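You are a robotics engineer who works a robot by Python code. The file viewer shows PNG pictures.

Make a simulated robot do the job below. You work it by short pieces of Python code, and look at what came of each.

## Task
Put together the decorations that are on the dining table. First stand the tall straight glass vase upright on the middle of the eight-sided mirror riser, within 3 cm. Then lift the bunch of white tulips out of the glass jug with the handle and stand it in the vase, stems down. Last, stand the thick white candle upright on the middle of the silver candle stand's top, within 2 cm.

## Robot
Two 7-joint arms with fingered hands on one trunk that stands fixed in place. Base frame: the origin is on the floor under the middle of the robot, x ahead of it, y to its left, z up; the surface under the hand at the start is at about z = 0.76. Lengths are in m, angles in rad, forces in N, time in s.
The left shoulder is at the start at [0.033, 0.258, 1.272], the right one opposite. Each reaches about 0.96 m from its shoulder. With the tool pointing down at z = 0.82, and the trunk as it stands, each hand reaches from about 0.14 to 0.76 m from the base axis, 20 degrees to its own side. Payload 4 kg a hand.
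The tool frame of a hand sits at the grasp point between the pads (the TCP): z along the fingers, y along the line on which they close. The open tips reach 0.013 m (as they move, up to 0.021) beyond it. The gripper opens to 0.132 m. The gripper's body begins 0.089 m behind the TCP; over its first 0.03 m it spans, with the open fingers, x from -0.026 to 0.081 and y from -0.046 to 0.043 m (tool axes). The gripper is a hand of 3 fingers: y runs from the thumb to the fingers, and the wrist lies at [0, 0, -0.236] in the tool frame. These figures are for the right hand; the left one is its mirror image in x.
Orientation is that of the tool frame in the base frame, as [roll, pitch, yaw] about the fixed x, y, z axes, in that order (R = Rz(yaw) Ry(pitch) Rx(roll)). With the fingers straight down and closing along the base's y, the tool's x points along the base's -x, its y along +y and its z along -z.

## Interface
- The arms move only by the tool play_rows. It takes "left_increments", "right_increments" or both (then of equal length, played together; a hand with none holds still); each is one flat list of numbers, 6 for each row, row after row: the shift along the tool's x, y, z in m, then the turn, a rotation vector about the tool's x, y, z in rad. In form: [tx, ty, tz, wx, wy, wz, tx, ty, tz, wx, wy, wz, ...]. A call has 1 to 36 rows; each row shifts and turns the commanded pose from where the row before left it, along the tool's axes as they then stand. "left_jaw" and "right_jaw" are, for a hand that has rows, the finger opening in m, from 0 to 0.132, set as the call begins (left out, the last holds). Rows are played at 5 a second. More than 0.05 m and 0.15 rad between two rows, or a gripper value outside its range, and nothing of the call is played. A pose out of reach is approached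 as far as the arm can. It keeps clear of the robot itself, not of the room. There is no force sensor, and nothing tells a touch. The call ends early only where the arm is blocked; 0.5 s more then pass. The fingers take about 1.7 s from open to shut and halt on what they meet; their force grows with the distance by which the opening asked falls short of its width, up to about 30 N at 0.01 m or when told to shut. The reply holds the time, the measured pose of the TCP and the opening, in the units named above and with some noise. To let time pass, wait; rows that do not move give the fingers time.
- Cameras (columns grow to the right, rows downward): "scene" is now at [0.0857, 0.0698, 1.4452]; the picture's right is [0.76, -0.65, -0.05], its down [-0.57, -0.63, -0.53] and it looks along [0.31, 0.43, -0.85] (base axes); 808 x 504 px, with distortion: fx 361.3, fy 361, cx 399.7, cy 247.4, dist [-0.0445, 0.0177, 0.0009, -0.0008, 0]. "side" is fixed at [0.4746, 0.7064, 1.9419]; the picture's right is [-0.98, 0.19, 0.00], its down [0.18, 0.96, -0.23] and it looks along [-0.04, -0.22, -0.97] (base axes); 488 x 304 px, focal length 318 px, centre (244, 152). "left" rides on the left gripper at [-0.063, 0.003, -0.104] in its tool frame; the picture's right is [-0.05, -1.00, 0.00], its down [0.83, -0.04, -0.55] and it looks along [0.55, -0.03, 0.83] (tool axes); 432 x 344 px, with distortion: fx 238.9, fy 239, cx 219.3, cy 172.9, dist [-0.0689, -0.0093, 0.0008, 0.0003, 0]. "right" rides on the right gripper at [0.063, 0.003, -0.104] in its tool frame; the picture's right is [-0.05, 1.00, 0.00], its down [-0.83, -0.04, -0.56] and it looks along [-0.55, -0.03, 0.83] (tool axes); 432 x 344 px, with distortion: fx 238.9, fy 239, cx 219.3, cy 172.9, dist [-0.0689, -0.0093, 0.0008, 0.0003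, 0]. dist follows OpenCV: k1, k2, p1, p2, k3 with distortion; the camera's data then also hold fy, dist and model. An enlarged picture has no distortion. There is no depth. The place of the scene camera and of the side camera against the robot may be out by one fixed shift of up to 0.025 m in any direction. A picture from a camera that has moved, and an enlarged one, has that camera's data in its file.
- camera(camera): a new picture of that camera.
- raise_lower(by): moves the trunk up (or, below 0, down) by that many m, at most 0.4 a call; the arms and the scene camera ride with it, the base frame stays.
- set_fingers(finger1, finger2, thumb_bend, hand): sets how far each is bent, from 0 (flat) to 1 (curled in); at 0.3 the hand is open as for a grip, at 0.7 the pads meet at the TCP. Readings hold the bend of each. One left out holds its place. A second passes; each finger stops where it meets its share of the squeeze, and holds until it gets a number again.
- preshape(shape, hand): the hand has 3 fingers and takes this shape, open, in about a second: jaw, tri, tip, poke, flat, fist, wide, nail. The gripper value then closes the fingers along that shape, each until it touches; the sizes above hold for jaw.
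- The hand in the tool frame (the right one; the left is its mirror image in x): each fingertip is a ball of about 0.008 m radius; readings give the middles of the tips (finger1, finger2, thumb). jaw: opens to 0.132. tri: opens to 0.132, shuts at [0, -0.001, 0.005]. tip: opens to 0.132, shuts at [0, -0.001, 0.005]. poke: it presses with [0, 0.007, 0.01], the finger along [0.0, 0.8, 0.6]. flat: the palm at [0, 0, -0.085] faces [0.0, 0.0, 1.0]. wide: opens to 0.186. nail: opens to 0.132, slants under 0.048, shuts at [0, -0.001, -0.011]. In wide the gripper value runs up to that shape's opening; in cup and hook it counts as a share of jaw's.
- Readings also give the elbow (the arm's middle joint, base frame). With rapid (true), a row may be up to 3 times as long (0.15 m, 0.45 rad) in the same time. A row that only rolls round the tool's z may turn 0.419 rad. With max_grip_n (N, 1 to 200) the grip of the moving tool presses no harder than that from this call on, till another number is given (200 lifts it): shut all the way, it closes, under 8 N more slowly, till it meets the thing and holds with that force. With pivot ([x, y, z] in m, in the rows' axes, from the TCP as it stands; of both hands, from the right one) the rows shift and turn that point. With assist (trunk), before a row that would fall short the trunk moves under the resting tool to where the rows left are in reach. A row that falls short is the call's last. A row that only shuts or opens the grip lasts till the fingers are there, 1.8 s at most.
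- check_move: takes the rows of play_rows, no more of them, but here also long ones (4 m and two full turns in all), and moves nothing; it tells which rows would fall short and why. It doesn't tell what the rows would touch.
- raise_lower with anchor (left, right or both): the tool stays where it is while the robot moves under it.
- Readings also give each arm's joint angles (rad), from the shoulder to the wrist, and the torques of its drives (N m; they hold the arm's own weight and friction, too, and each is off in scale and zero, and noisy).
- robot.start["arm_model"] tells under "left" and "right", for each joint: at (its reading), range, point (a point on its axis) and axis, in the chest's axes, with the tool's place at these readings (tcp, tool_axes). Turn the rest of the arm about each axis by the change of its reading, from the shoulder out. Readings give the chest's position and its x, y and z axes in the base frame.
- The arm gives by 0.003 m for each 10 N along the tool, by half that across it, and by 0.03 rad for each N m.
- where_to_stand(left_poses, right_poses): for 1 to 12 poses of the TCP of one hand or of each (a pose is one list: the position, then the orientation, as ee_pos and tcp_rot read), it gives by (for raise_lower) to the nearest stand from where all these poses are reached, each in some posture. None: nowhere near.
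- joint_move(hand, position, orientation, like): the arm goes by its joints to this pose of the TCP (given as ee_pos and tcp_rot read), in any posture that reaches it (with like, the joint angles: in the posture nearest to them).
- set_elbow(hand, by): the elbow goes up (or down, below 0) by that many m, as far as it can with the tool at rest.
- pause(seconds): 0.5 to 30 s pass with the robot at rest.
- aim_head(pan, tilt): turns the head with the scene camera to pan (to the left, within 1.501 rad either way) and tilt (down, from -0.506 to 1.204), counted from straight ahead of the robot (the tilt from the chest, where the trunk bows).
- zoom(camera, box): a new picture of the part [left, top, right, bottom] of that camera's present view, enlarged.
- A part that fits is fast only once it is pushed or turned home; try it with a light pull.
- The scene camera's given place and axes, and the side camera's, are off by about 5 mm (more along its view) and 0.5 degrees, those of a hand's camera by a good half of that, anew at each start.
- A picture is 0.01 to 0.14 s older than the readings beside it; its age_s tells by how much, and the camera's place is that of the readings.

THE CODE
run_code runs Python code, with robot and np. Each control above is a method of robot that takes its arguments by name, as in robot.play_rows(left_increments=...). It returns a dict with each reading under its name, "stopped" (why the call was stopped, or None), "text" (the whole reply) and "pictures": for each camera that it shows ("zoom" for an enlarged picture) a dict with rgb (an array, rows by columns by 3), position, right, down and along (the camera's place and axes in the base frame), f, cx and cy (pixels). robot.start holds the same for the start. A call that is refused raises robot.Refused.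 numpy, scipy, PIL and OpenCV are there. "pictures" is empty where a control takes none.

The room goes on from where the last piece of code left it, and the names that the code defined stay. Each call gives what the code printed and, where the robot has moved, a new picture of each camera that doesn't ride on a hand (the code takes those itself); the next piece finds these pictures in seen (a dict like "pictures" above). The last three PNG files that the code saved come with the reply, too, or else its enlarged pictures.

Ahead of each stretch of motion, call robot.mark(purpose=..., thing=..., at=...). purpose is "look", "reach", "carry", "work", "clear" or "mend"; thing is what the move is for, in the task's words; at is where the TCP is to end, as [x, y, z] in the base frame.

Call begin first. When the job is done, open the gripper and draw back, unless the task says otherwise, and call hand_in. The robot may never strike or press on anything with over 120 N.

Request:
begin()

```text
The code runs in /workdir/runs/start0.
t: 0.0
left_ee_pos: [0.3318, 0.4486, 1.2386]
left_tcp_rot: [3.141, -0.002, -3.14]
left_gripper_width: 0.1319
left_shape: jaw
left_bend: [0.3, 0.3, 0.3]
left_fingertips: [[-0.0118, 0.0738, 0.005], [0.0118, 0.0739, 0.0051], [0.0002, -0.0748, 0.0044]]
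left_joint angles: [0.649, 2.021, -0.281, 1.96, -1.091, 1.726, -1.335]
left_joint torques: [5.51, 11.0, 8.08, -3.03, 0.87, -0.01, 0.1]
left_elbow: [-0.0176, 0.5683, 1.4073]
right_ee_pos: [0.4138, 0.0321, 1.2635]
right_tcp_rot: [-3.14, -0.001, -3.14]
right_gripper_width: 0.1318
right_shape: jaw
right_bend: [0.3, 0.3, 0.3]
right_fingertips: [[0.012, 0.0737, 0.0056], [-0.0125, 0.0739, 0.005], [0.0007, -0.0749, 0.0038]]
right_joint angles: [1.782, 0.244, -1.094, 1.857, 1.871, -2.011, 0.143]
right_joint torques: [26.47, 0.53, 11.49, -1.34, -0.62, 0.04, 0.04]
right_elbow: [0.3657, -0.3127, 1.3335]
trunk travel left (down, up): [-0.3, 0.162]
chest position: [-0.0044, 0.0019, 1.2737]
chest axes: [[0.9975, 0.0003, -0.071], [-0.0004, 1.0, -0.0019], [0.071, 0.0019, 0.9975]]
head pan, tilt: [0.864, 0.965]
at 0 s; pictures: scene, side
```

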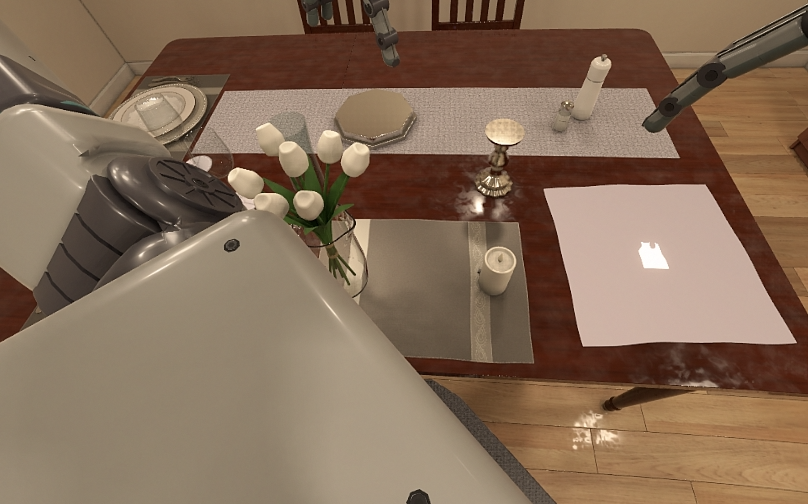

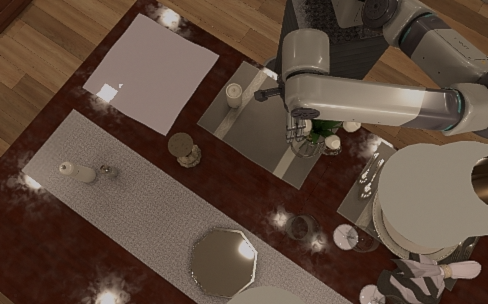

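```python
import json
s=robot.start
for k,v in s.items():
    if k not in('pictures','text'): print(k, v)
for k,p in s['pictures'].items():
    print(k,{a:(b if a!='rgb' else b.shape) for a,b in p.items()})
z=robot.zoom(camera='scene',box=[170,70,430,290])
print(z['text'])
z=robot.zoom(camera='scene',box=[420,90,620,310])
z=robot.zoom(camera='side',box=[170,90,400,304])
```

```text
stopped None
t 0.0
left_ee_pos [0.3318, 0.4486, 1.2386]
left_tcp_rot [3.141, -0.002, -3.14]
left_gripper_width 0.1319
left_shape jaw
left_bend [0.3, 0.3, 0.3]
left_fingertips [[-0.0118, 0.0738, 0.005], [0.0118, 0.0739, 0.0051], [0.0002, -0.0748, 0.0044]]
left_joint angles [0.649, 2.021, -0.281, 1.96, -1.091, 1.726, -1.335]
left_joint torques [5.51, 11.0, 8.08, -3.03, 0.87, -0.01, 0.1]
left_elbow [-0.0176, 0.5683, 1.4073]
right_ee_pos [0.4138, 0.0321, 1.2635]
right_tcp_rot [-3.14, -0.001, -3.14]
right_gripper_width 0.1318
right_shape jaw
right_bend [0.3, 0.3, 0.3]
right_fingertips [[0.012, 0.0737, 0.0056], [-0.0125, 0.0739, 0.005], [0.0007, -0.0749, 0.0038]]
right_joint angles [1.782, 0.244, -1.094, 1.857, 1.871, -2.011, 0.143]
right_joint torques [26.47, 0.53, 11.49, -1.34, -0.62, 0.04, 0.04]
right_elbow [0.3657, -0.3127, 1.3335]
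trunk travel left (down, up) [-0.3, 0.162]
chest position [-0.0044, 0.0019, 1.2737]
chest axes [[0.9975, 0.0003, -0.071], [-0.0004, 1.0, -0.0019], [0.071, 0.0019, 0.9975]]
head pan, tilt [0.864, 0.965]
arm_model {'left': {'at': [0.64874, 2.02092, -0.28117, 1.9607, -1.09013, 1.72561, -1.33448], 'range': [[-1.15192, 2.96706], [-0.40143, 2.56563], [-2.56563, 2.56563], [0.03491, 2.51327], [-2.86234, 2.86234], [-2.00713, 2.00713], [-3.00197, 3.00197]], 'point': [[0.0369, 0.1822, 0.0011], [0.0369, 0.2557, 0.0012], [0.01, 0.3474, 0.0367], [-0.0239, 0.5651, 0.1314], [0.0923, 0.5653, 0.1727], [0.3169, 0.4435, 0.2279], [0.3209, 0.4436, 0.173]], 'axis': [[0.0001, -1.0, -0.0019], [0.7954, -0.0011, 0.6061], [0.2638, -0.8997, -0.3477], [0.3035, 0.4196, -0.8554], [-0.9471, 0.2309, -0.2228], [0.2326, 0.9724, 0.0189], [-0.0724, -0.0021, 0.9974]], 'slides': [False, False, False, False, False, False, False], 'tcp': [0.3341, 0.4439, -0.0078], 'tool_axes': [[-0.9974, -0.0008, -0.0724], [-0.0009, 1.0, 0.002], [0.0724, 0.0021, -0.9974]]}, 'right': {'at': [1.78111, 0.244, -1.09415, 1.85738, 1.87099, -2.0101, 0.14294], 'range': [[-1.15192, 2.96706], [-0.40143, 2.56563], [-2.56563, 2.56563], [0.03491, 2.51327], [-2.86234, 2.86234], [-2.00713, 2.00713], [-3.00197, 3.00197]], 'point': [[0.0369, -0.1871, 0.0004], [0.0369, -0.2606, 0.0002], [0.1336, -0.2853, 0.0211], [0.3626, -0.3156, 0.0853], [0.3733, -0.2087, 0.1456], [0.3971, 0.0272, 0.256], [0.401, 0.0273, 0.2011]], 'axis': [[0.0001, -1.0, -0.0019], [0.2111, 0.0019, -0.9775], [0.9485, -0.2419, 0.2044], [-0.2959, -0.4469, 0.8443], [-0.1599, 0.8945, 0.4174], [0.9871, 0.1431, 0.0714], [0.0717, 0.0029, -0.9974]], 'slides': [False, False, False, False, False, False, False], 'tcp': [0.414, 0.0278, 0.0202], 'tool_axes': [[-0.9974, -0.0007, -0.0717], [-0.0009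, 1.0, 0.0028], [0.0717, 0.0029, -0.9974]]}}
scene {'position': array([0.0857, 0.0698, 1.4452]), 'right': array([ 0.7592, -0.6488, -0.0527]), 'down': array([-0.5722, -0.6266, -0.5291]), 'along': array([ 0.3102,  0.4319, -0.8469]), 'f': 361.3, 'cx': 399.7, 'cy': 247.4, 'fy': 361.0, 'dist': array([-0.0445,  0.0177,  0.0009, -0.0008,  0.    ]), 'model': 'radial', 'age_s': 0.039, 'rgb': (504, 808, 3)}
right {'position': array([0.35  , 0.0357, 1.3673]), 'right': array([ 0.0513,  0.9987, -0.0011]), 'down': array([ 0.8315, -0.0422,  0.5539]), 'along': array([ 0.5532, -0.0294, -0.8325]), 'f': 238.9, 'cx': 219.3, 'cy': 172.9, 'fy': 239.0, 'dist': array([-0.0689, -0.0093,  0.0008,  0.0003,  0.    ]), 'model': 'radial', 'age_s': 0.024, 'rgb': (344, 432, 3)}
left {'position': array([0.3942, 0.451 , 1.3433]), 'right': array([ 0.0505, -0.9987,  0.0016]), 'down': array([-0.8303, -0.0411,  0.5557]), 'along': array([-0.555 , -0.0294, -0.8314]), 'f': 238.9, 'cx': 219.3, 'cy': 172.9, 'fy': 239.0, 'dist': array([-0.0689, -0.0093,  0.0008,  0.0003,  0.    ]), 'model': 'radial', 'age_s': 0.041, 'rgb': (344, 432, 3)}
side {'position': array([0.4746, 0.7064, 1.9419]), 'right': array([-0.9823,  0.1874,  0.    ]), 'down': array([ 0.1826,  0.9568, -0.2264]), 'along': array([-0.0424, -0.2223, -0.974 ]), 'f': 318.5, 'cx': 244.0, 'cy': 152.0, 'age_s': 0.039, 'rgb': (304, 488, 3)}
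2.25 times; it has an f, cx and cy of its own
at 0 s; pictures: 002_zoom.png, 003_zoom.png, 004_zoom.png
```

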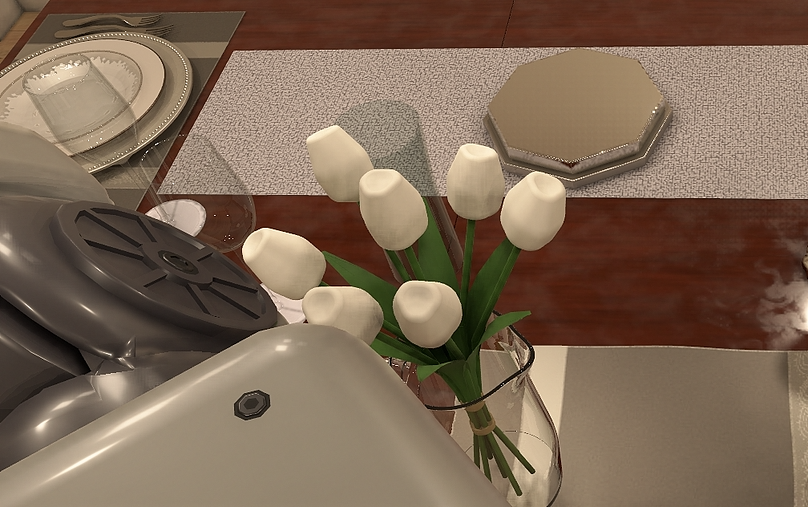

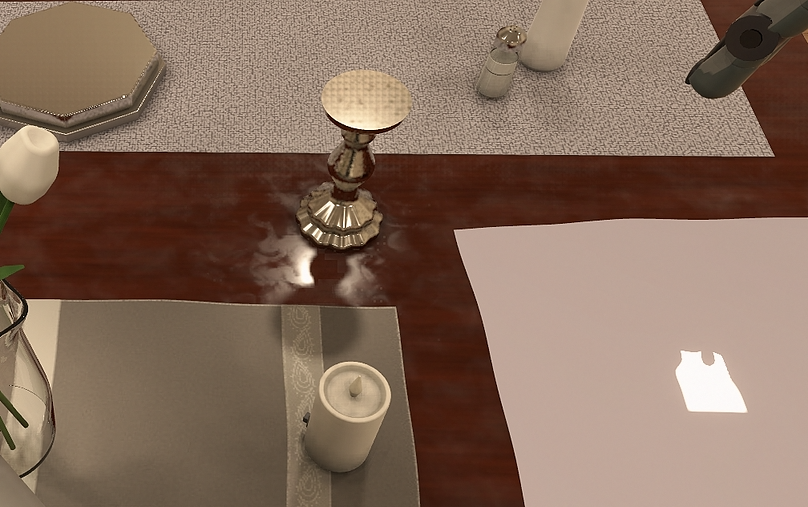

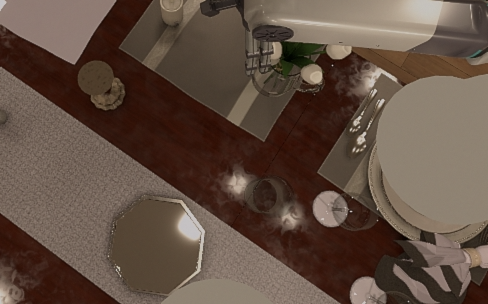

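```python
import cv2
from PIL import Image
from scipy.spatial.transform import Rotation as Rot
def save(p,name,scale=1):
    im=Image.fromarray(np.asarray(p['rgb']).astype(np.uint8))
    if scale!=1: im=im.resize((int(im.width*scale),int(im.height*scale)),Image.LANCZOS)
    im.save(name)
def ray(p,u,v):
    fx=p['f']; fy=p.get('fy',fx)
    if 'dist' in p and p['dist'] is not None and np.any(p['dist']):
        K=np.array([[fx,0,p['cx']],[0,fy,p['cy']],[0,0,1.]])
        x,y=cv2.undistortPoints(np.array([[[u,v]]],float),K,np.array(p['dist'],float)).ravel()
    else: x,y=(u-p['cx'])/fx,(v-p['cy'])/fy
    d=x*np.array(p['right'])+y*np.array(p['down'])+np.array(p['along'])
    return np.array(p['position'],float),d/np.linalg.norm(d)
def onz(p,u,v,z):
    o,d=ray(p,u,v); return o+d*(z-o[2])/d[2]
def proj(p,P):
    P=np.atleast_2d(P)-np.array(p['position'])
    X=np.stack([P@np.array(p['right']),P@np.array(p['down']),P@np.array(p['along'])],1)
    fx=p['f']; fy=p.get('fy',fx)
    K=np.array([[fx,0,p['cx']],[0,fy,p['cy']],[0,0,1.]])
    D=np.array(p['dist'],float) if ('dist' in p and p['dist'] is not None) else np.zeros(5)
    uv,_=cv2.projectPoints(X,np.zeros(3),np.zeros(3),K,D)
    return uv.reshape(-1,2)
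def tri(*rs):
    A=np.zeros((3,3));b=np.zeros(3)
    for o,d in rs:
        M=np.eye(3)-np.outer(d,d);A+=M;b+=M@o
    P=np.linalg.solve(A,b)
    return P,[round(float(np.linalg.norm(np.cross(P-o,d))),4) for o,d in rs]
np.set_printoptions(precision=4,suppress=True)
S0=robot.start['pictures']
save(S0['left'],'l.png',2);save(S0['right'],'r.png',2);save(S0['side'],'s.png',3)
```

```text
at 0 s; pictures: l.png, r.png, s.png
```

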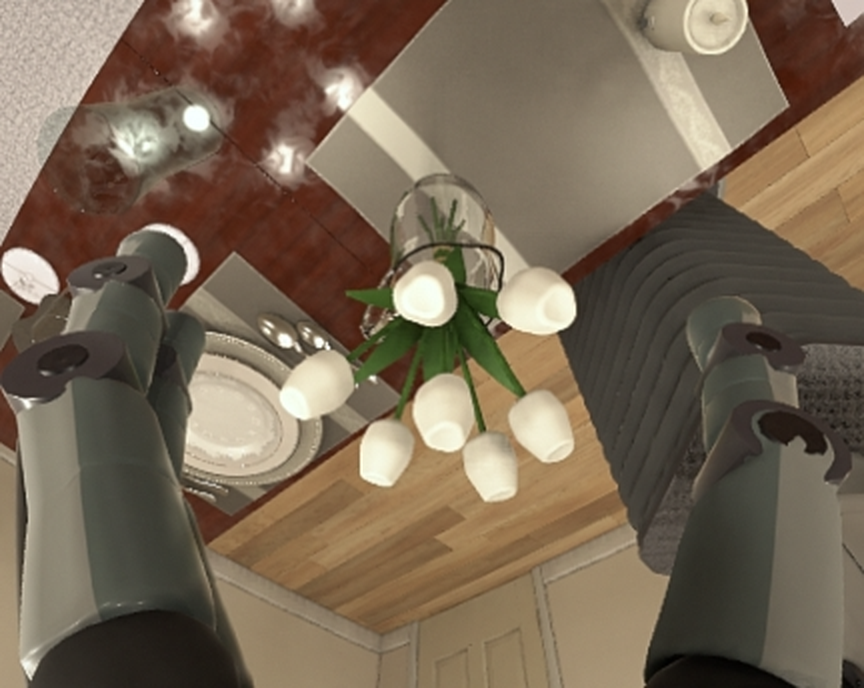

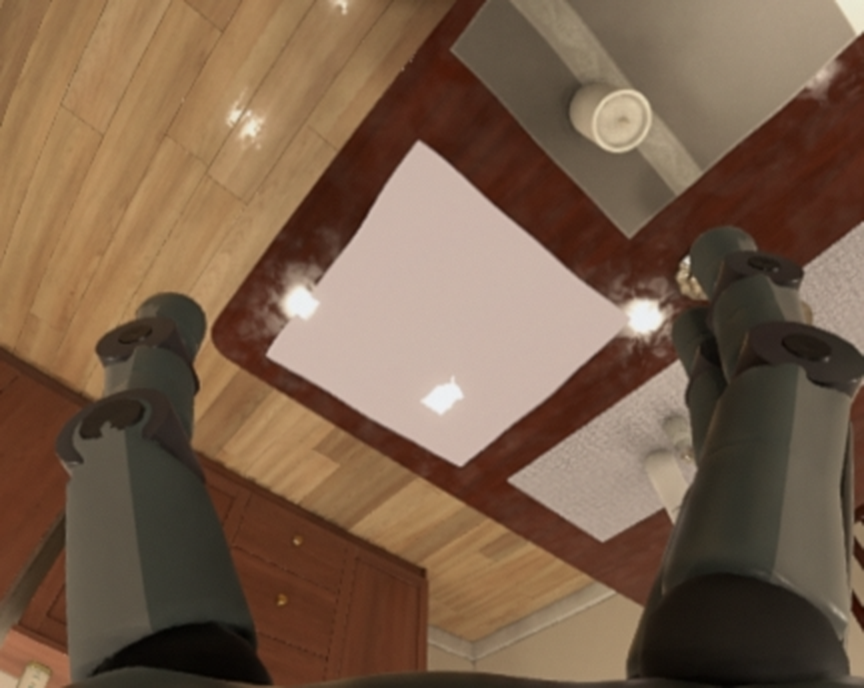

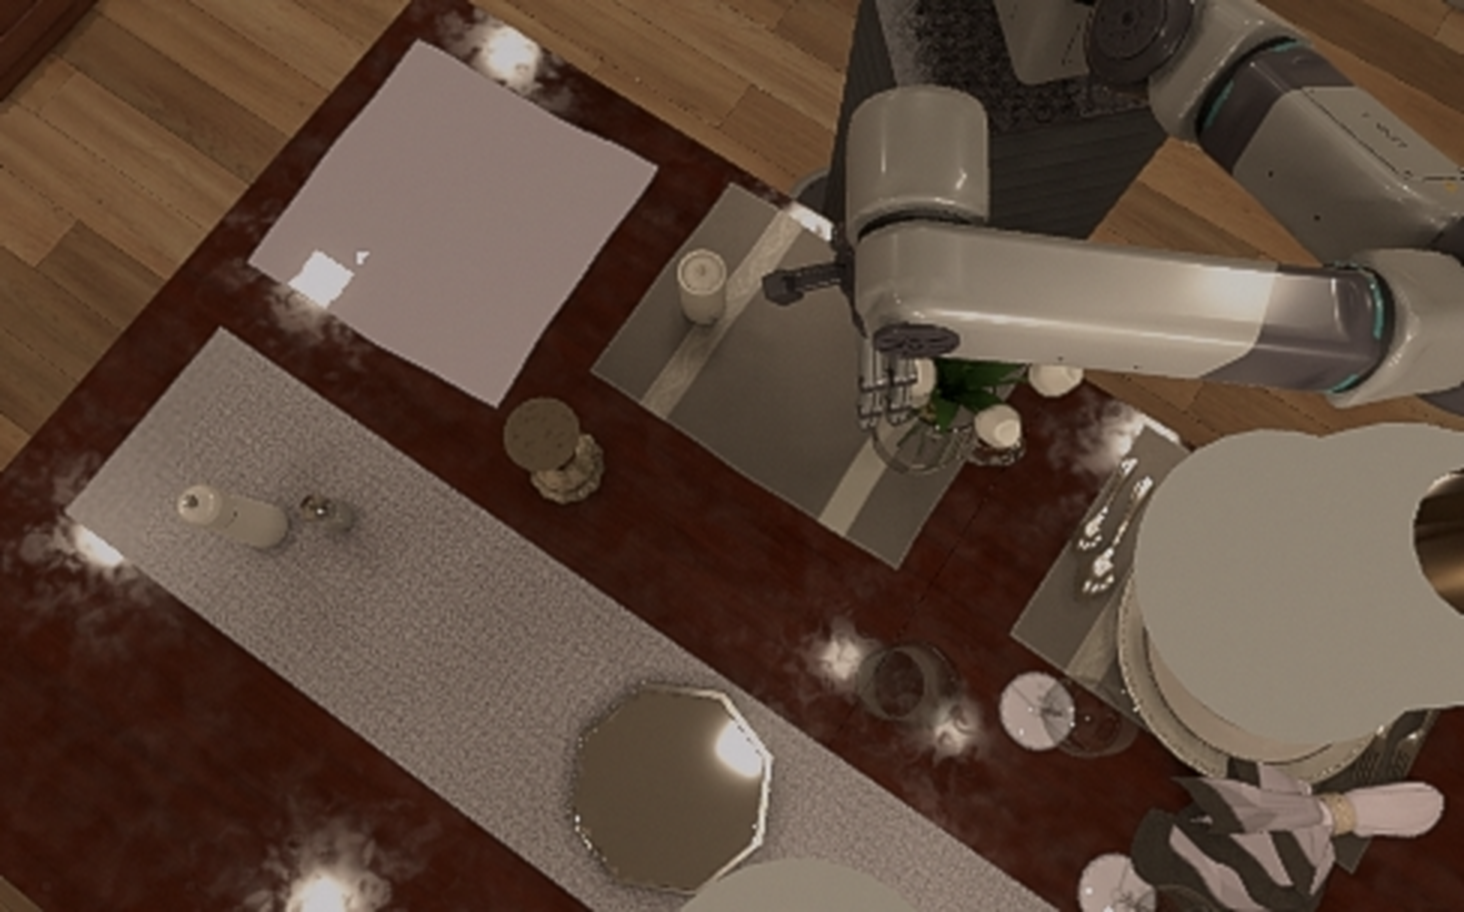

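```python
Z={}
def zoom(name,cam,box,scale=1):
    r=robot.zoom(camera=cam,box=[int(b) for b in box]); p=r['pictures']['zoom']; Z[name]=p
    save(p,name+'.png',scale); print(name,p['rgb'].shape,p['f'],p['cx'],p['cy']); return p
zoom('lv','left',[0,20,140,132],2.5)
zoom('sv','side',[255,190,355,262],2.5)
zoom('cv','scene',[240,95,360,215],1.5)
```

```text
lv (343, 432, 3) 580.7 626.9 440.5
sv (304, 488, 3) 1344.8 -13.6 -160.4
cv (507, 808, 3) 1495.0 821.1 640.9
at 0 s; pictures: lv.png, sv.png, cv.png
```

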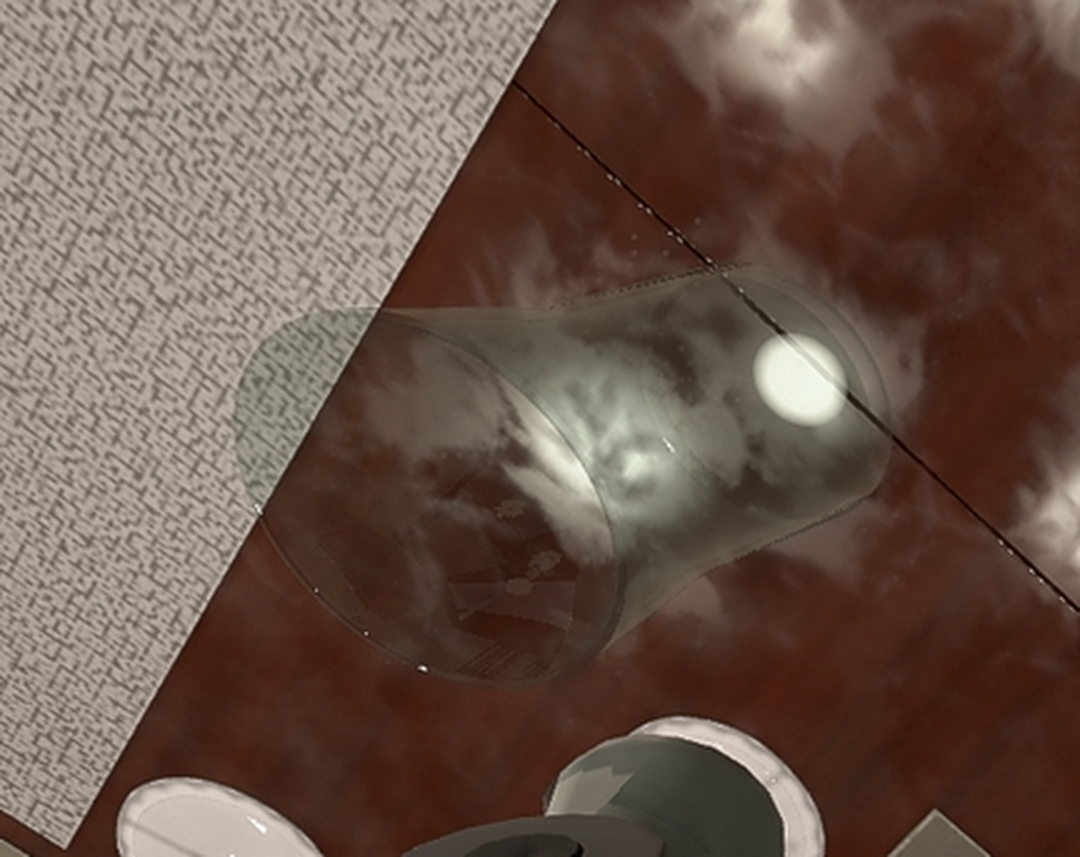

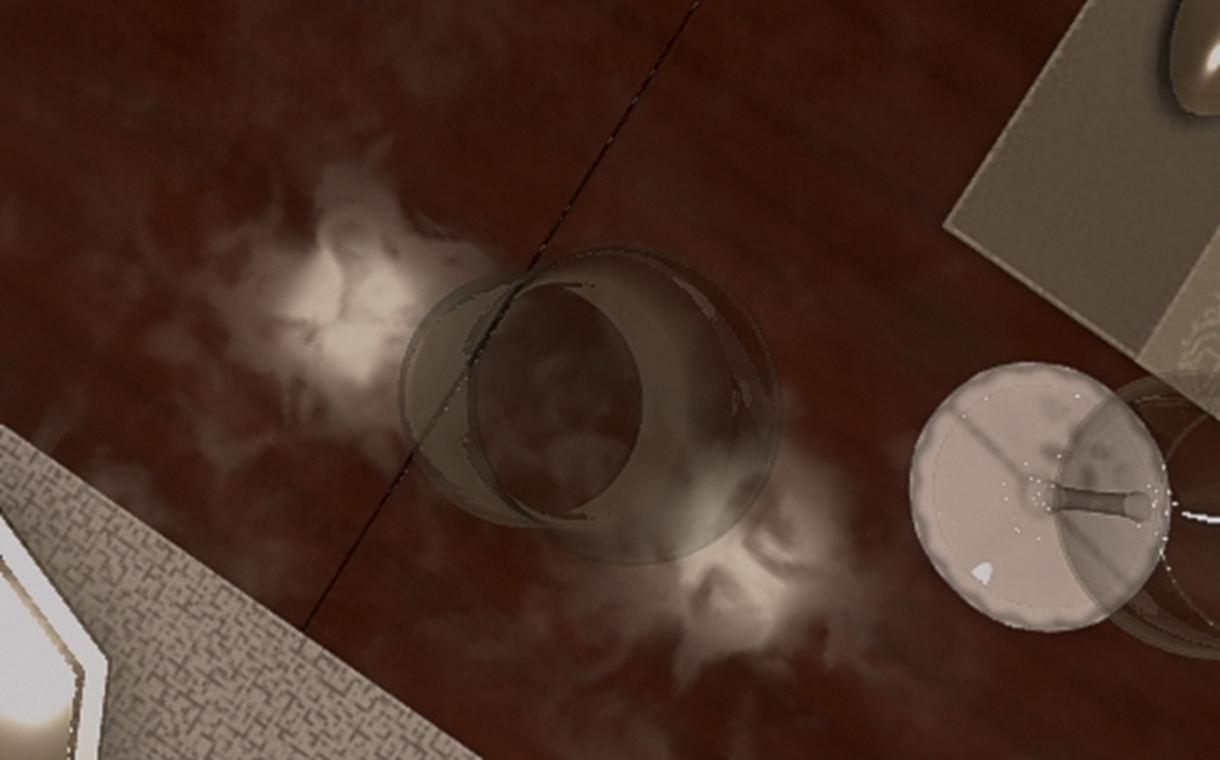

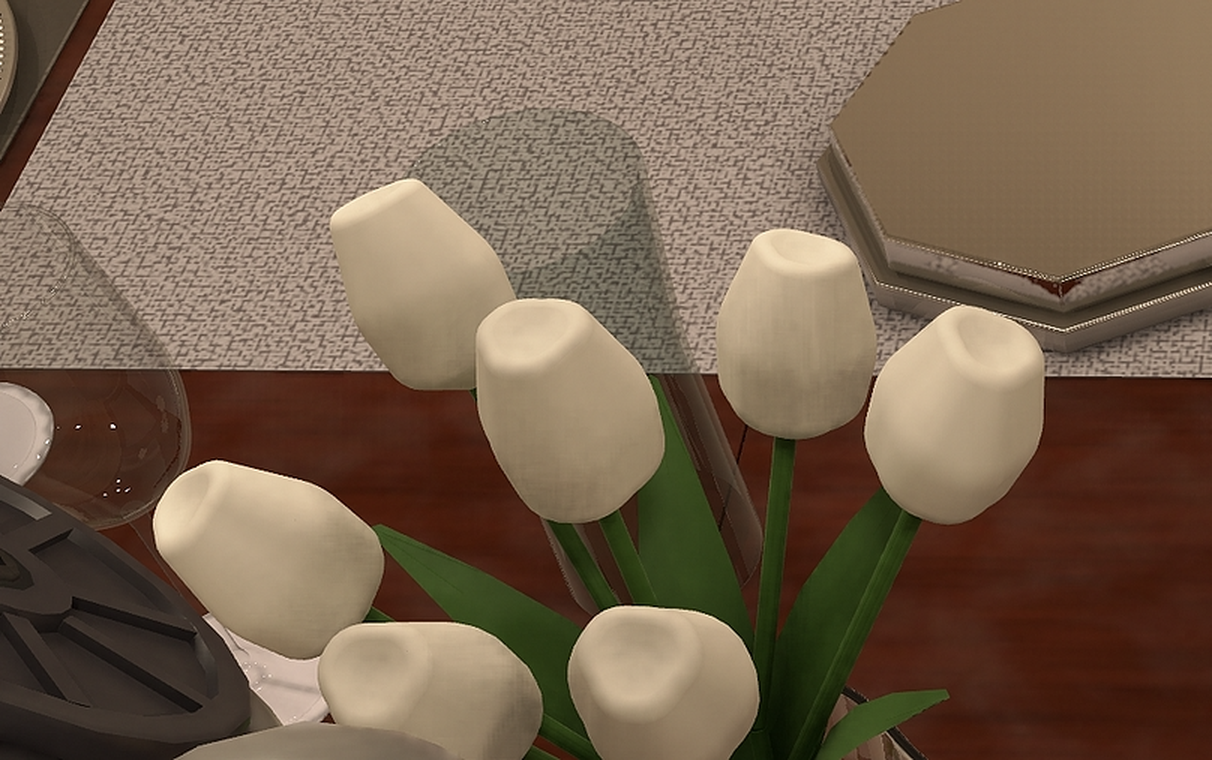

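```python
obs={
'matA':{'scene':(519,221.5),'right':(632/2,238/2),'side':(592/3,372/3)},
'matB':{'scene':(534,362),'right':(452/2,47/2),'left':(789/2,106/2),'side':(733/3,183/3)},
'matC':{'left':(306/2,161/2),'side':(897/3,570/3)},
'p1':{'scene':(544,188),'right':(627/2,318/2),'side':(497/3,408/3)},
'p2':{'scene':(706,184),'right':(461/2,466/2),'side':(249/3,262/3)},
'p3':{'scene':(796,343),'right':(266/2,355/2),'side':(417/3,39/3)},
'p4':{'scene':(583,346),'right':(420/2,140/2),'side':(658/3,168/3)},
'r1':{'scene':(679,157),'right':(508/2,480/2),'side':(220/3,327/3)},
'r2':{'scene':(644,88),'right':(603/2,541/2),'side':(67/3,512/3)},
'm2':{'left':(235/2,252/2),'side':(1011/3,634/3)},
}
for k,o in obs.items():
    print(k,{c:onz(S0[c],*uv,0.76)[:2] for c,uv in o.items()}, tri(*[ray(S0[c],*uv) for c,uv in o.items()]))
zoom('lc','left',[300,0,400,80],2.5)
zoom('rc','right',[270,20,370,100],2.5)
zoom('lj','left',[130,70,310,270],2.5)
```

```text
matA {'scene': array([0.5864, 0.2868]), 'right': array([0.5927, 0.283 ]), 'side': array([0.5805, 0.2928])} (array([0.5879, 0.2876, 0.756 ]), [0.0012, 0.007, 0.0078])
matB {'scene': array([0.3582, 0.0615]), 'right': array([0.3591, 0.0493]), 'left': array([0.3602, 0.0406]), 'side': array([0.3503, 0.0624])} (array([0.3565, 0.0561, 0.7676]), [0.0056, 0.0074, 0.0093, 0.0108])
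matC {'left': array([0.2596, 0.6003]), 'side': array([0.25  , 0.6169])} (array([0.2438, 0.6135, 0.7077]), [0.0037, 0.0037])
p1 {'scene': array([0.7104, 0.3109]), 'right': array([0.7181, 0.2962]), 'side': array([0.7079, 0.3179])} (array([0.7181, 0.3094, 0.7485]), [0.0053, 0.0108, 0.0087])
p2 {'scene': array([1.0099, 0.0528]), 'right': array([1.0211, 0.0418]), 'side': array([1.0058, 0.0552])} (array([1.0112, 0.0493, 0.7603]), [0.0037, 0.0099, 0.0067])
p3 {'scene': array([ 0.7469, -0.2381]), 'right': array([ 0.7571, -0.256 ]), 'side': array([ 0.747 , -0.2411])} (array([ 0.7493, -0.2444,  0.7617]), [0.0064, 0.0103, 0.0041])
p4 {'scene': array([0.4501, 0.0193]), 'right': array([0.4562, 0.0072]), 'side': array([0.4467, 0.0211])} (array([0.4523, 0.0142, 0.7538]), [0.0048, 0.0087, 0.0064])
r1 {'scene': array([1.0501, 0.1415]), 'right': array([1.0646, 0.1297]), 'side': array([1.05  , 0.1403])} (array([1.0545, 0.1366, 0.7599]), [0.0057, 0.0101, 0.0048])
r2 {'scene': array([1.2523, 0.3528]), 'right': array([1.2755, 0.342 ]), 'side': array([1.2551, 0.3513])} (array([1.2608, 0.3479, 0.7596]), [0.0075, 0.0123, 0.0051])
m2 {'left': array([0.14  , 0.7056]), 'side': array([0.1312, 0.7188])} (array([0.1235, 0.7197, 0.7268]), [0.0019, 0.0019])
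lc (343, 432, 3) 812.2 -271.5 665.4
rc (343, 432, 3) 894.8 -184.7 618.9
lj (343, 432, 3) 400.0 214.7 176.8
at 0 s; pictures: lc.png, rc.png, lj.png
```

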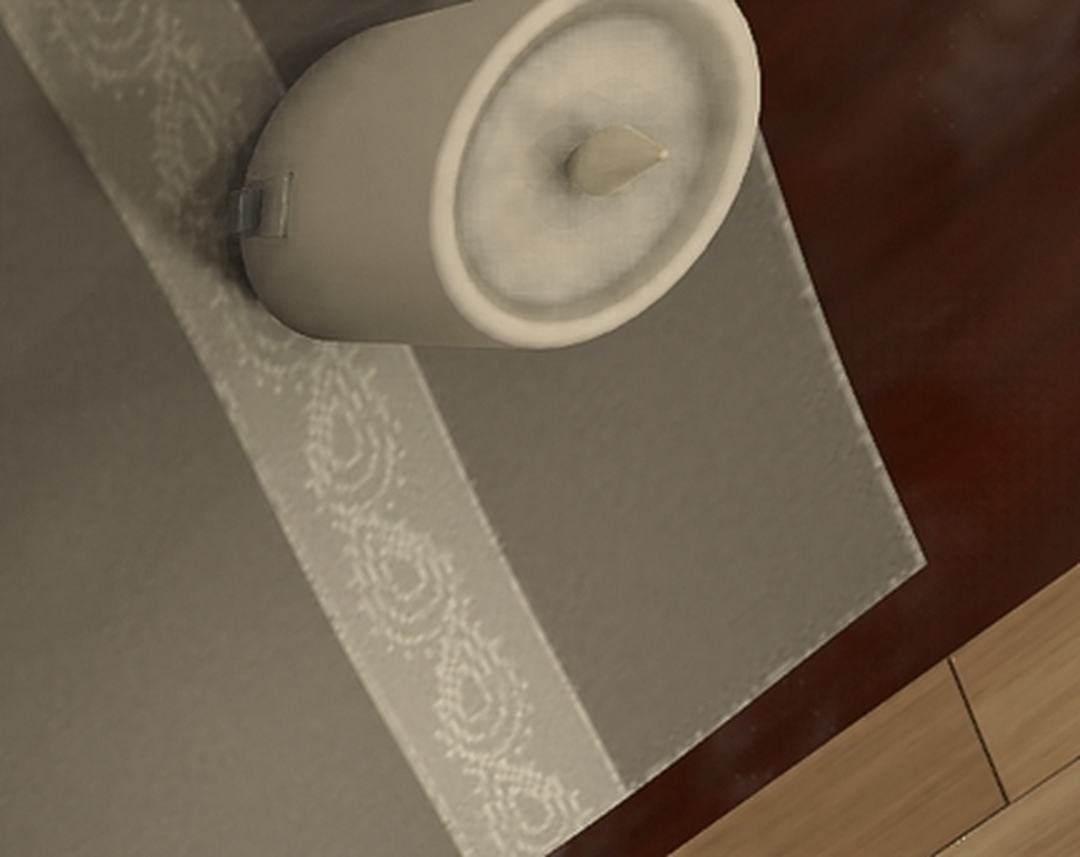

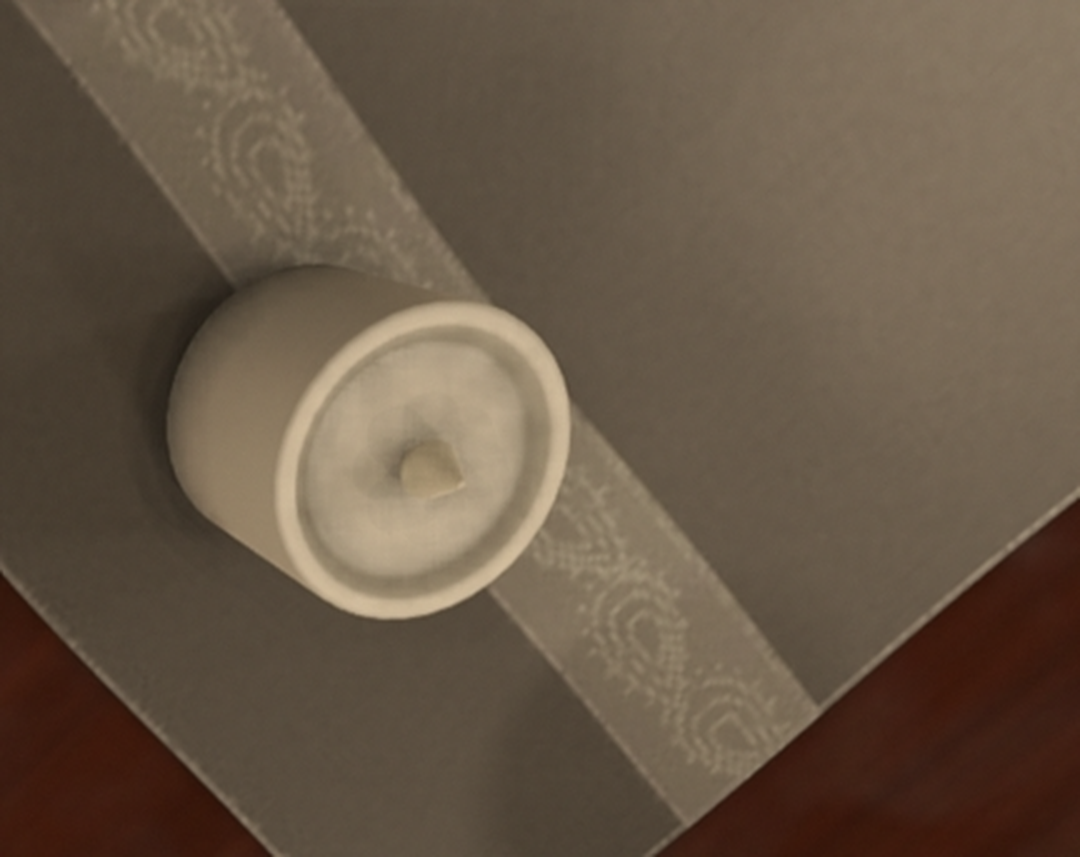

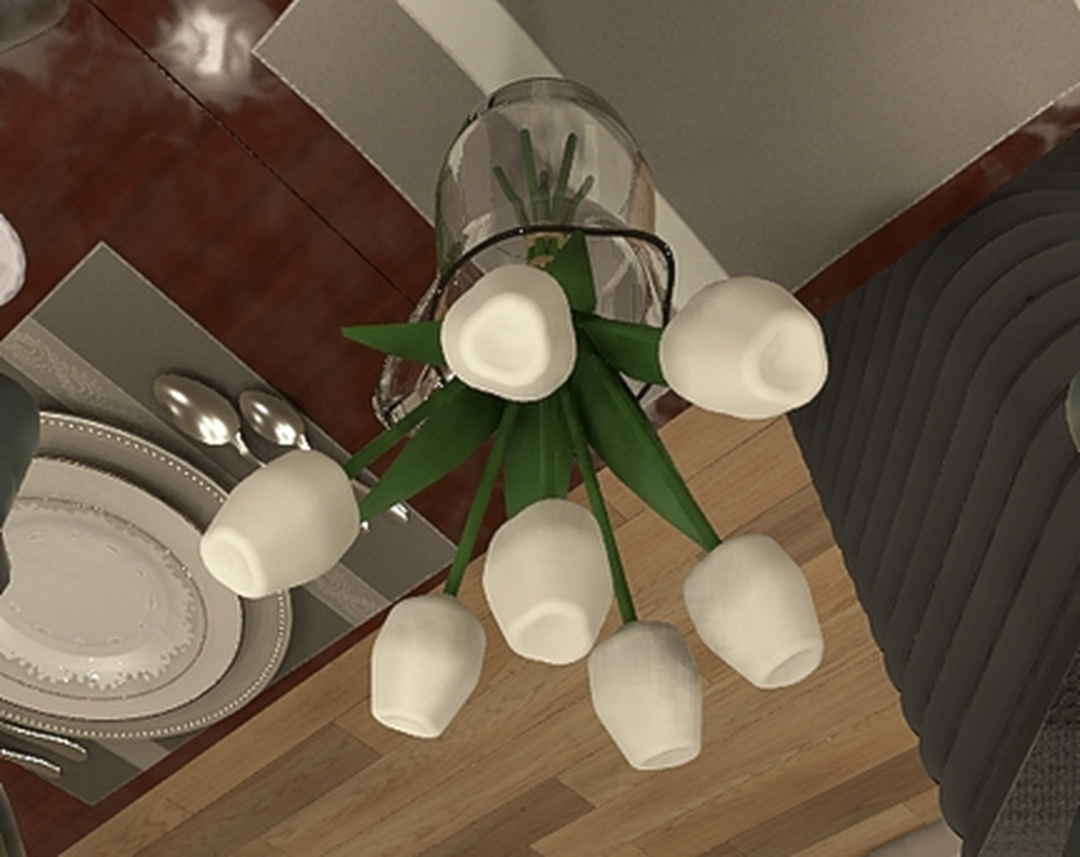

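```python
zoom('cj','scene',[215,115,400,315],1.8)
zoom('sj','side',[275,105,375,167],2.5)
zoom('cj2','scene',[295,190,385,310],1.8)
```

```text
cj (507, 808, 3) 902.0 637.4 336.1
sj (304, 488, 3) 1554.3 -151.3 230.1
cj2 (507, 808, 3) 1518.0 655.6 242.4
at 0 s; pictures: cj.png, sj.png, cj2.png
```

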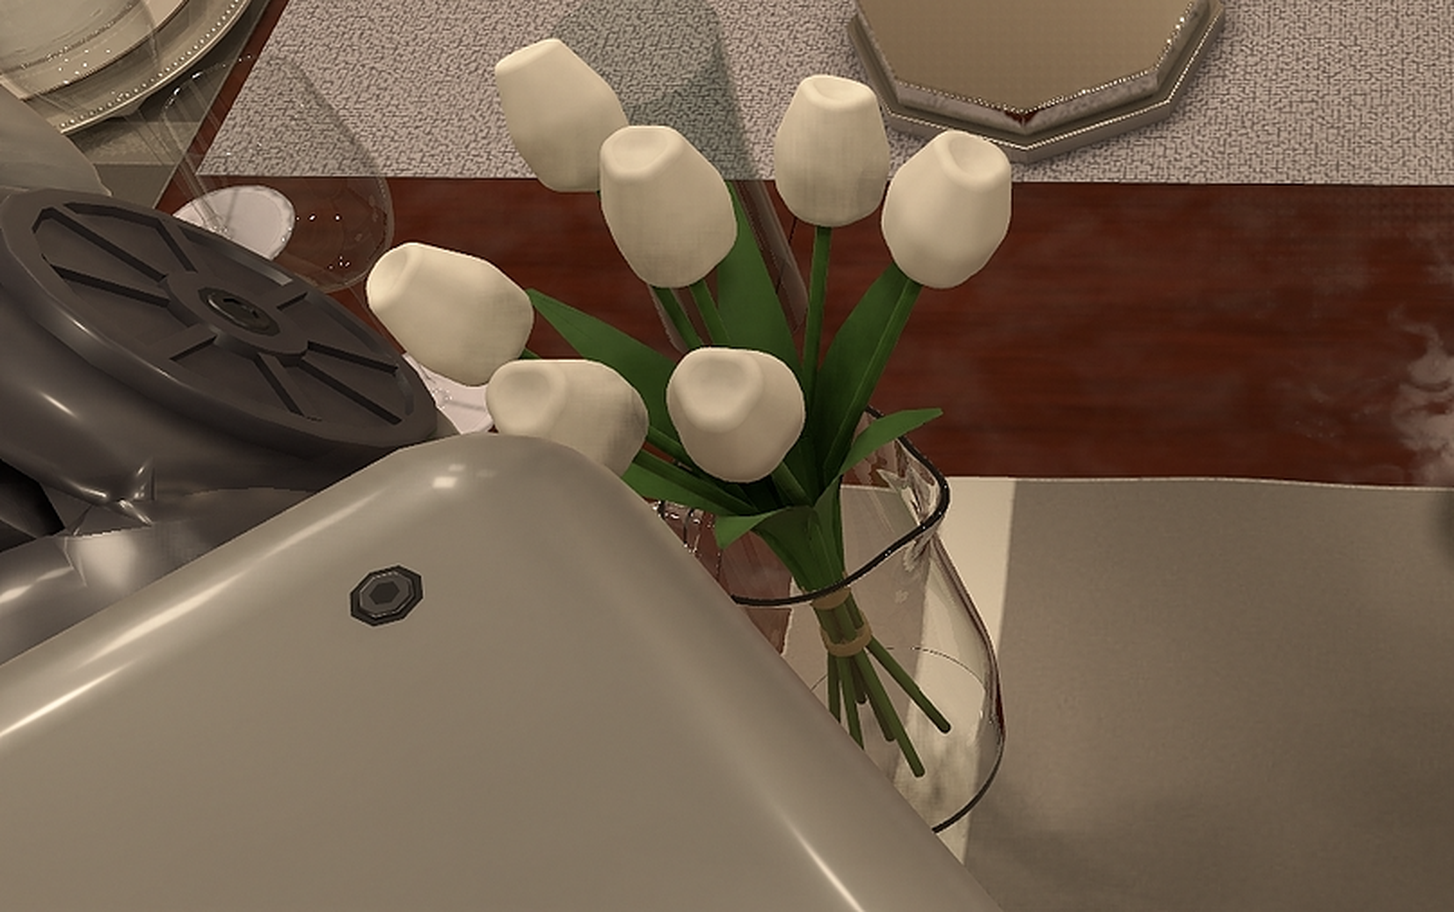

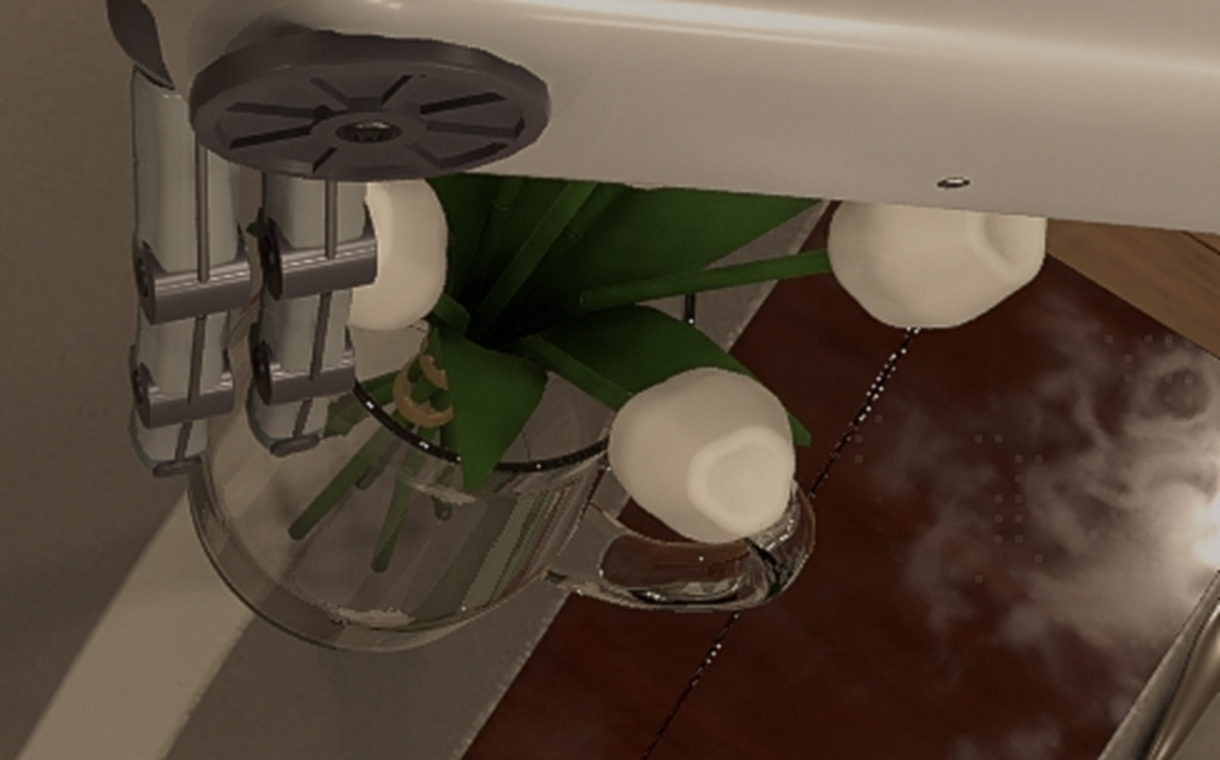

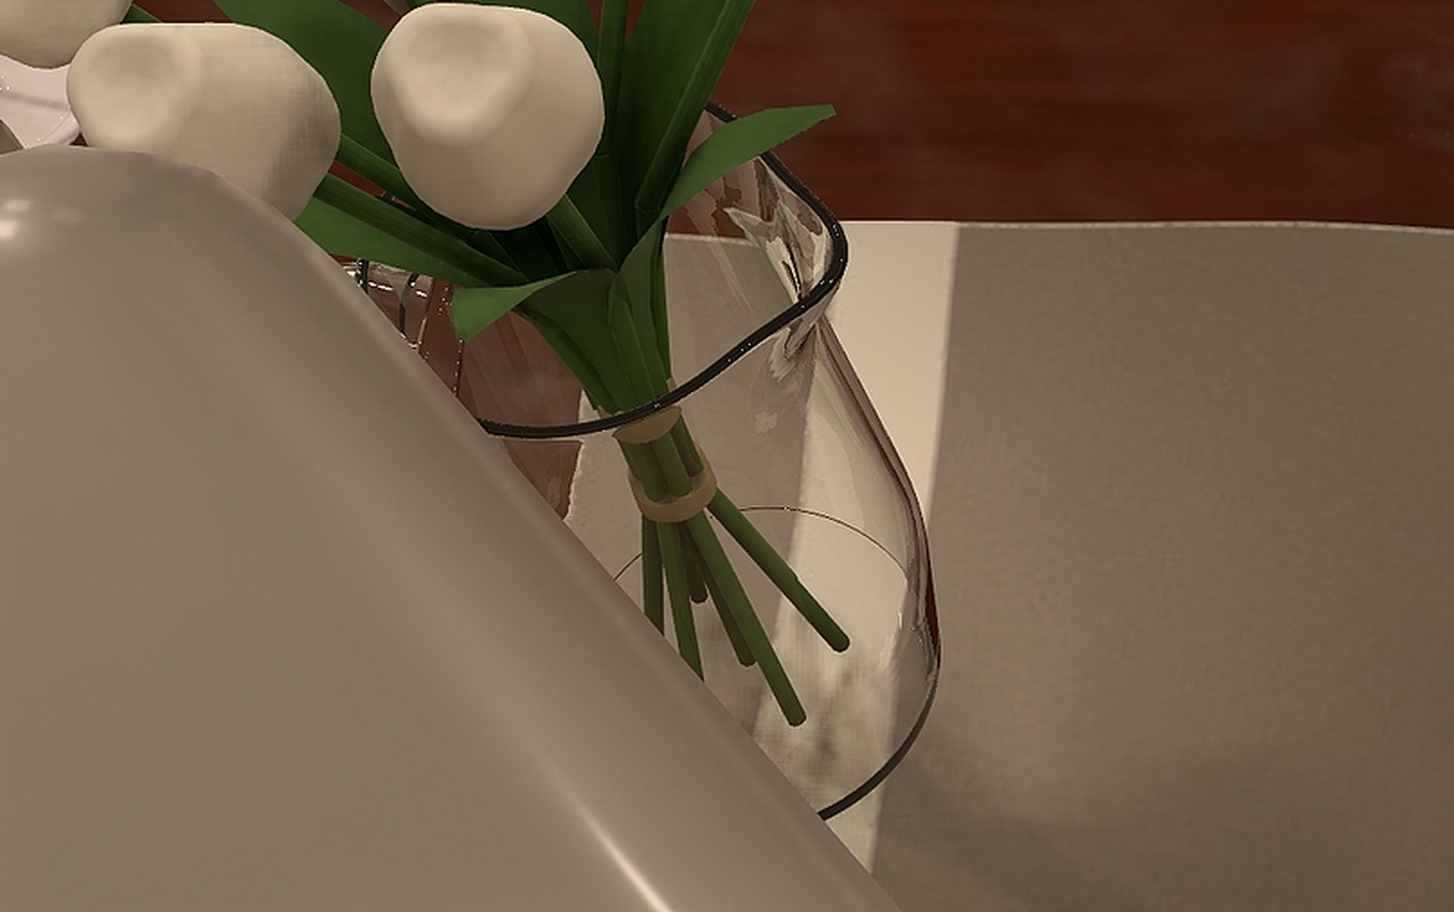

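```python
zoom('cr','scene',[320,80,430,155],1.5)
zoom('sr','side',[175,220,285,304],2.5)
zoom('cs','scene',[455,110,545,205],1.8)
```

```text
cr (507, 808, 3) 2386.5 568.3 1119.6
sr (304, 488, 3) 1152.7 294.7 -246.1
cs (507, 808, 3) 1886.4 -125.6 728.5
at 0 s; pictures: cr.png, sr.png, cs.png
```

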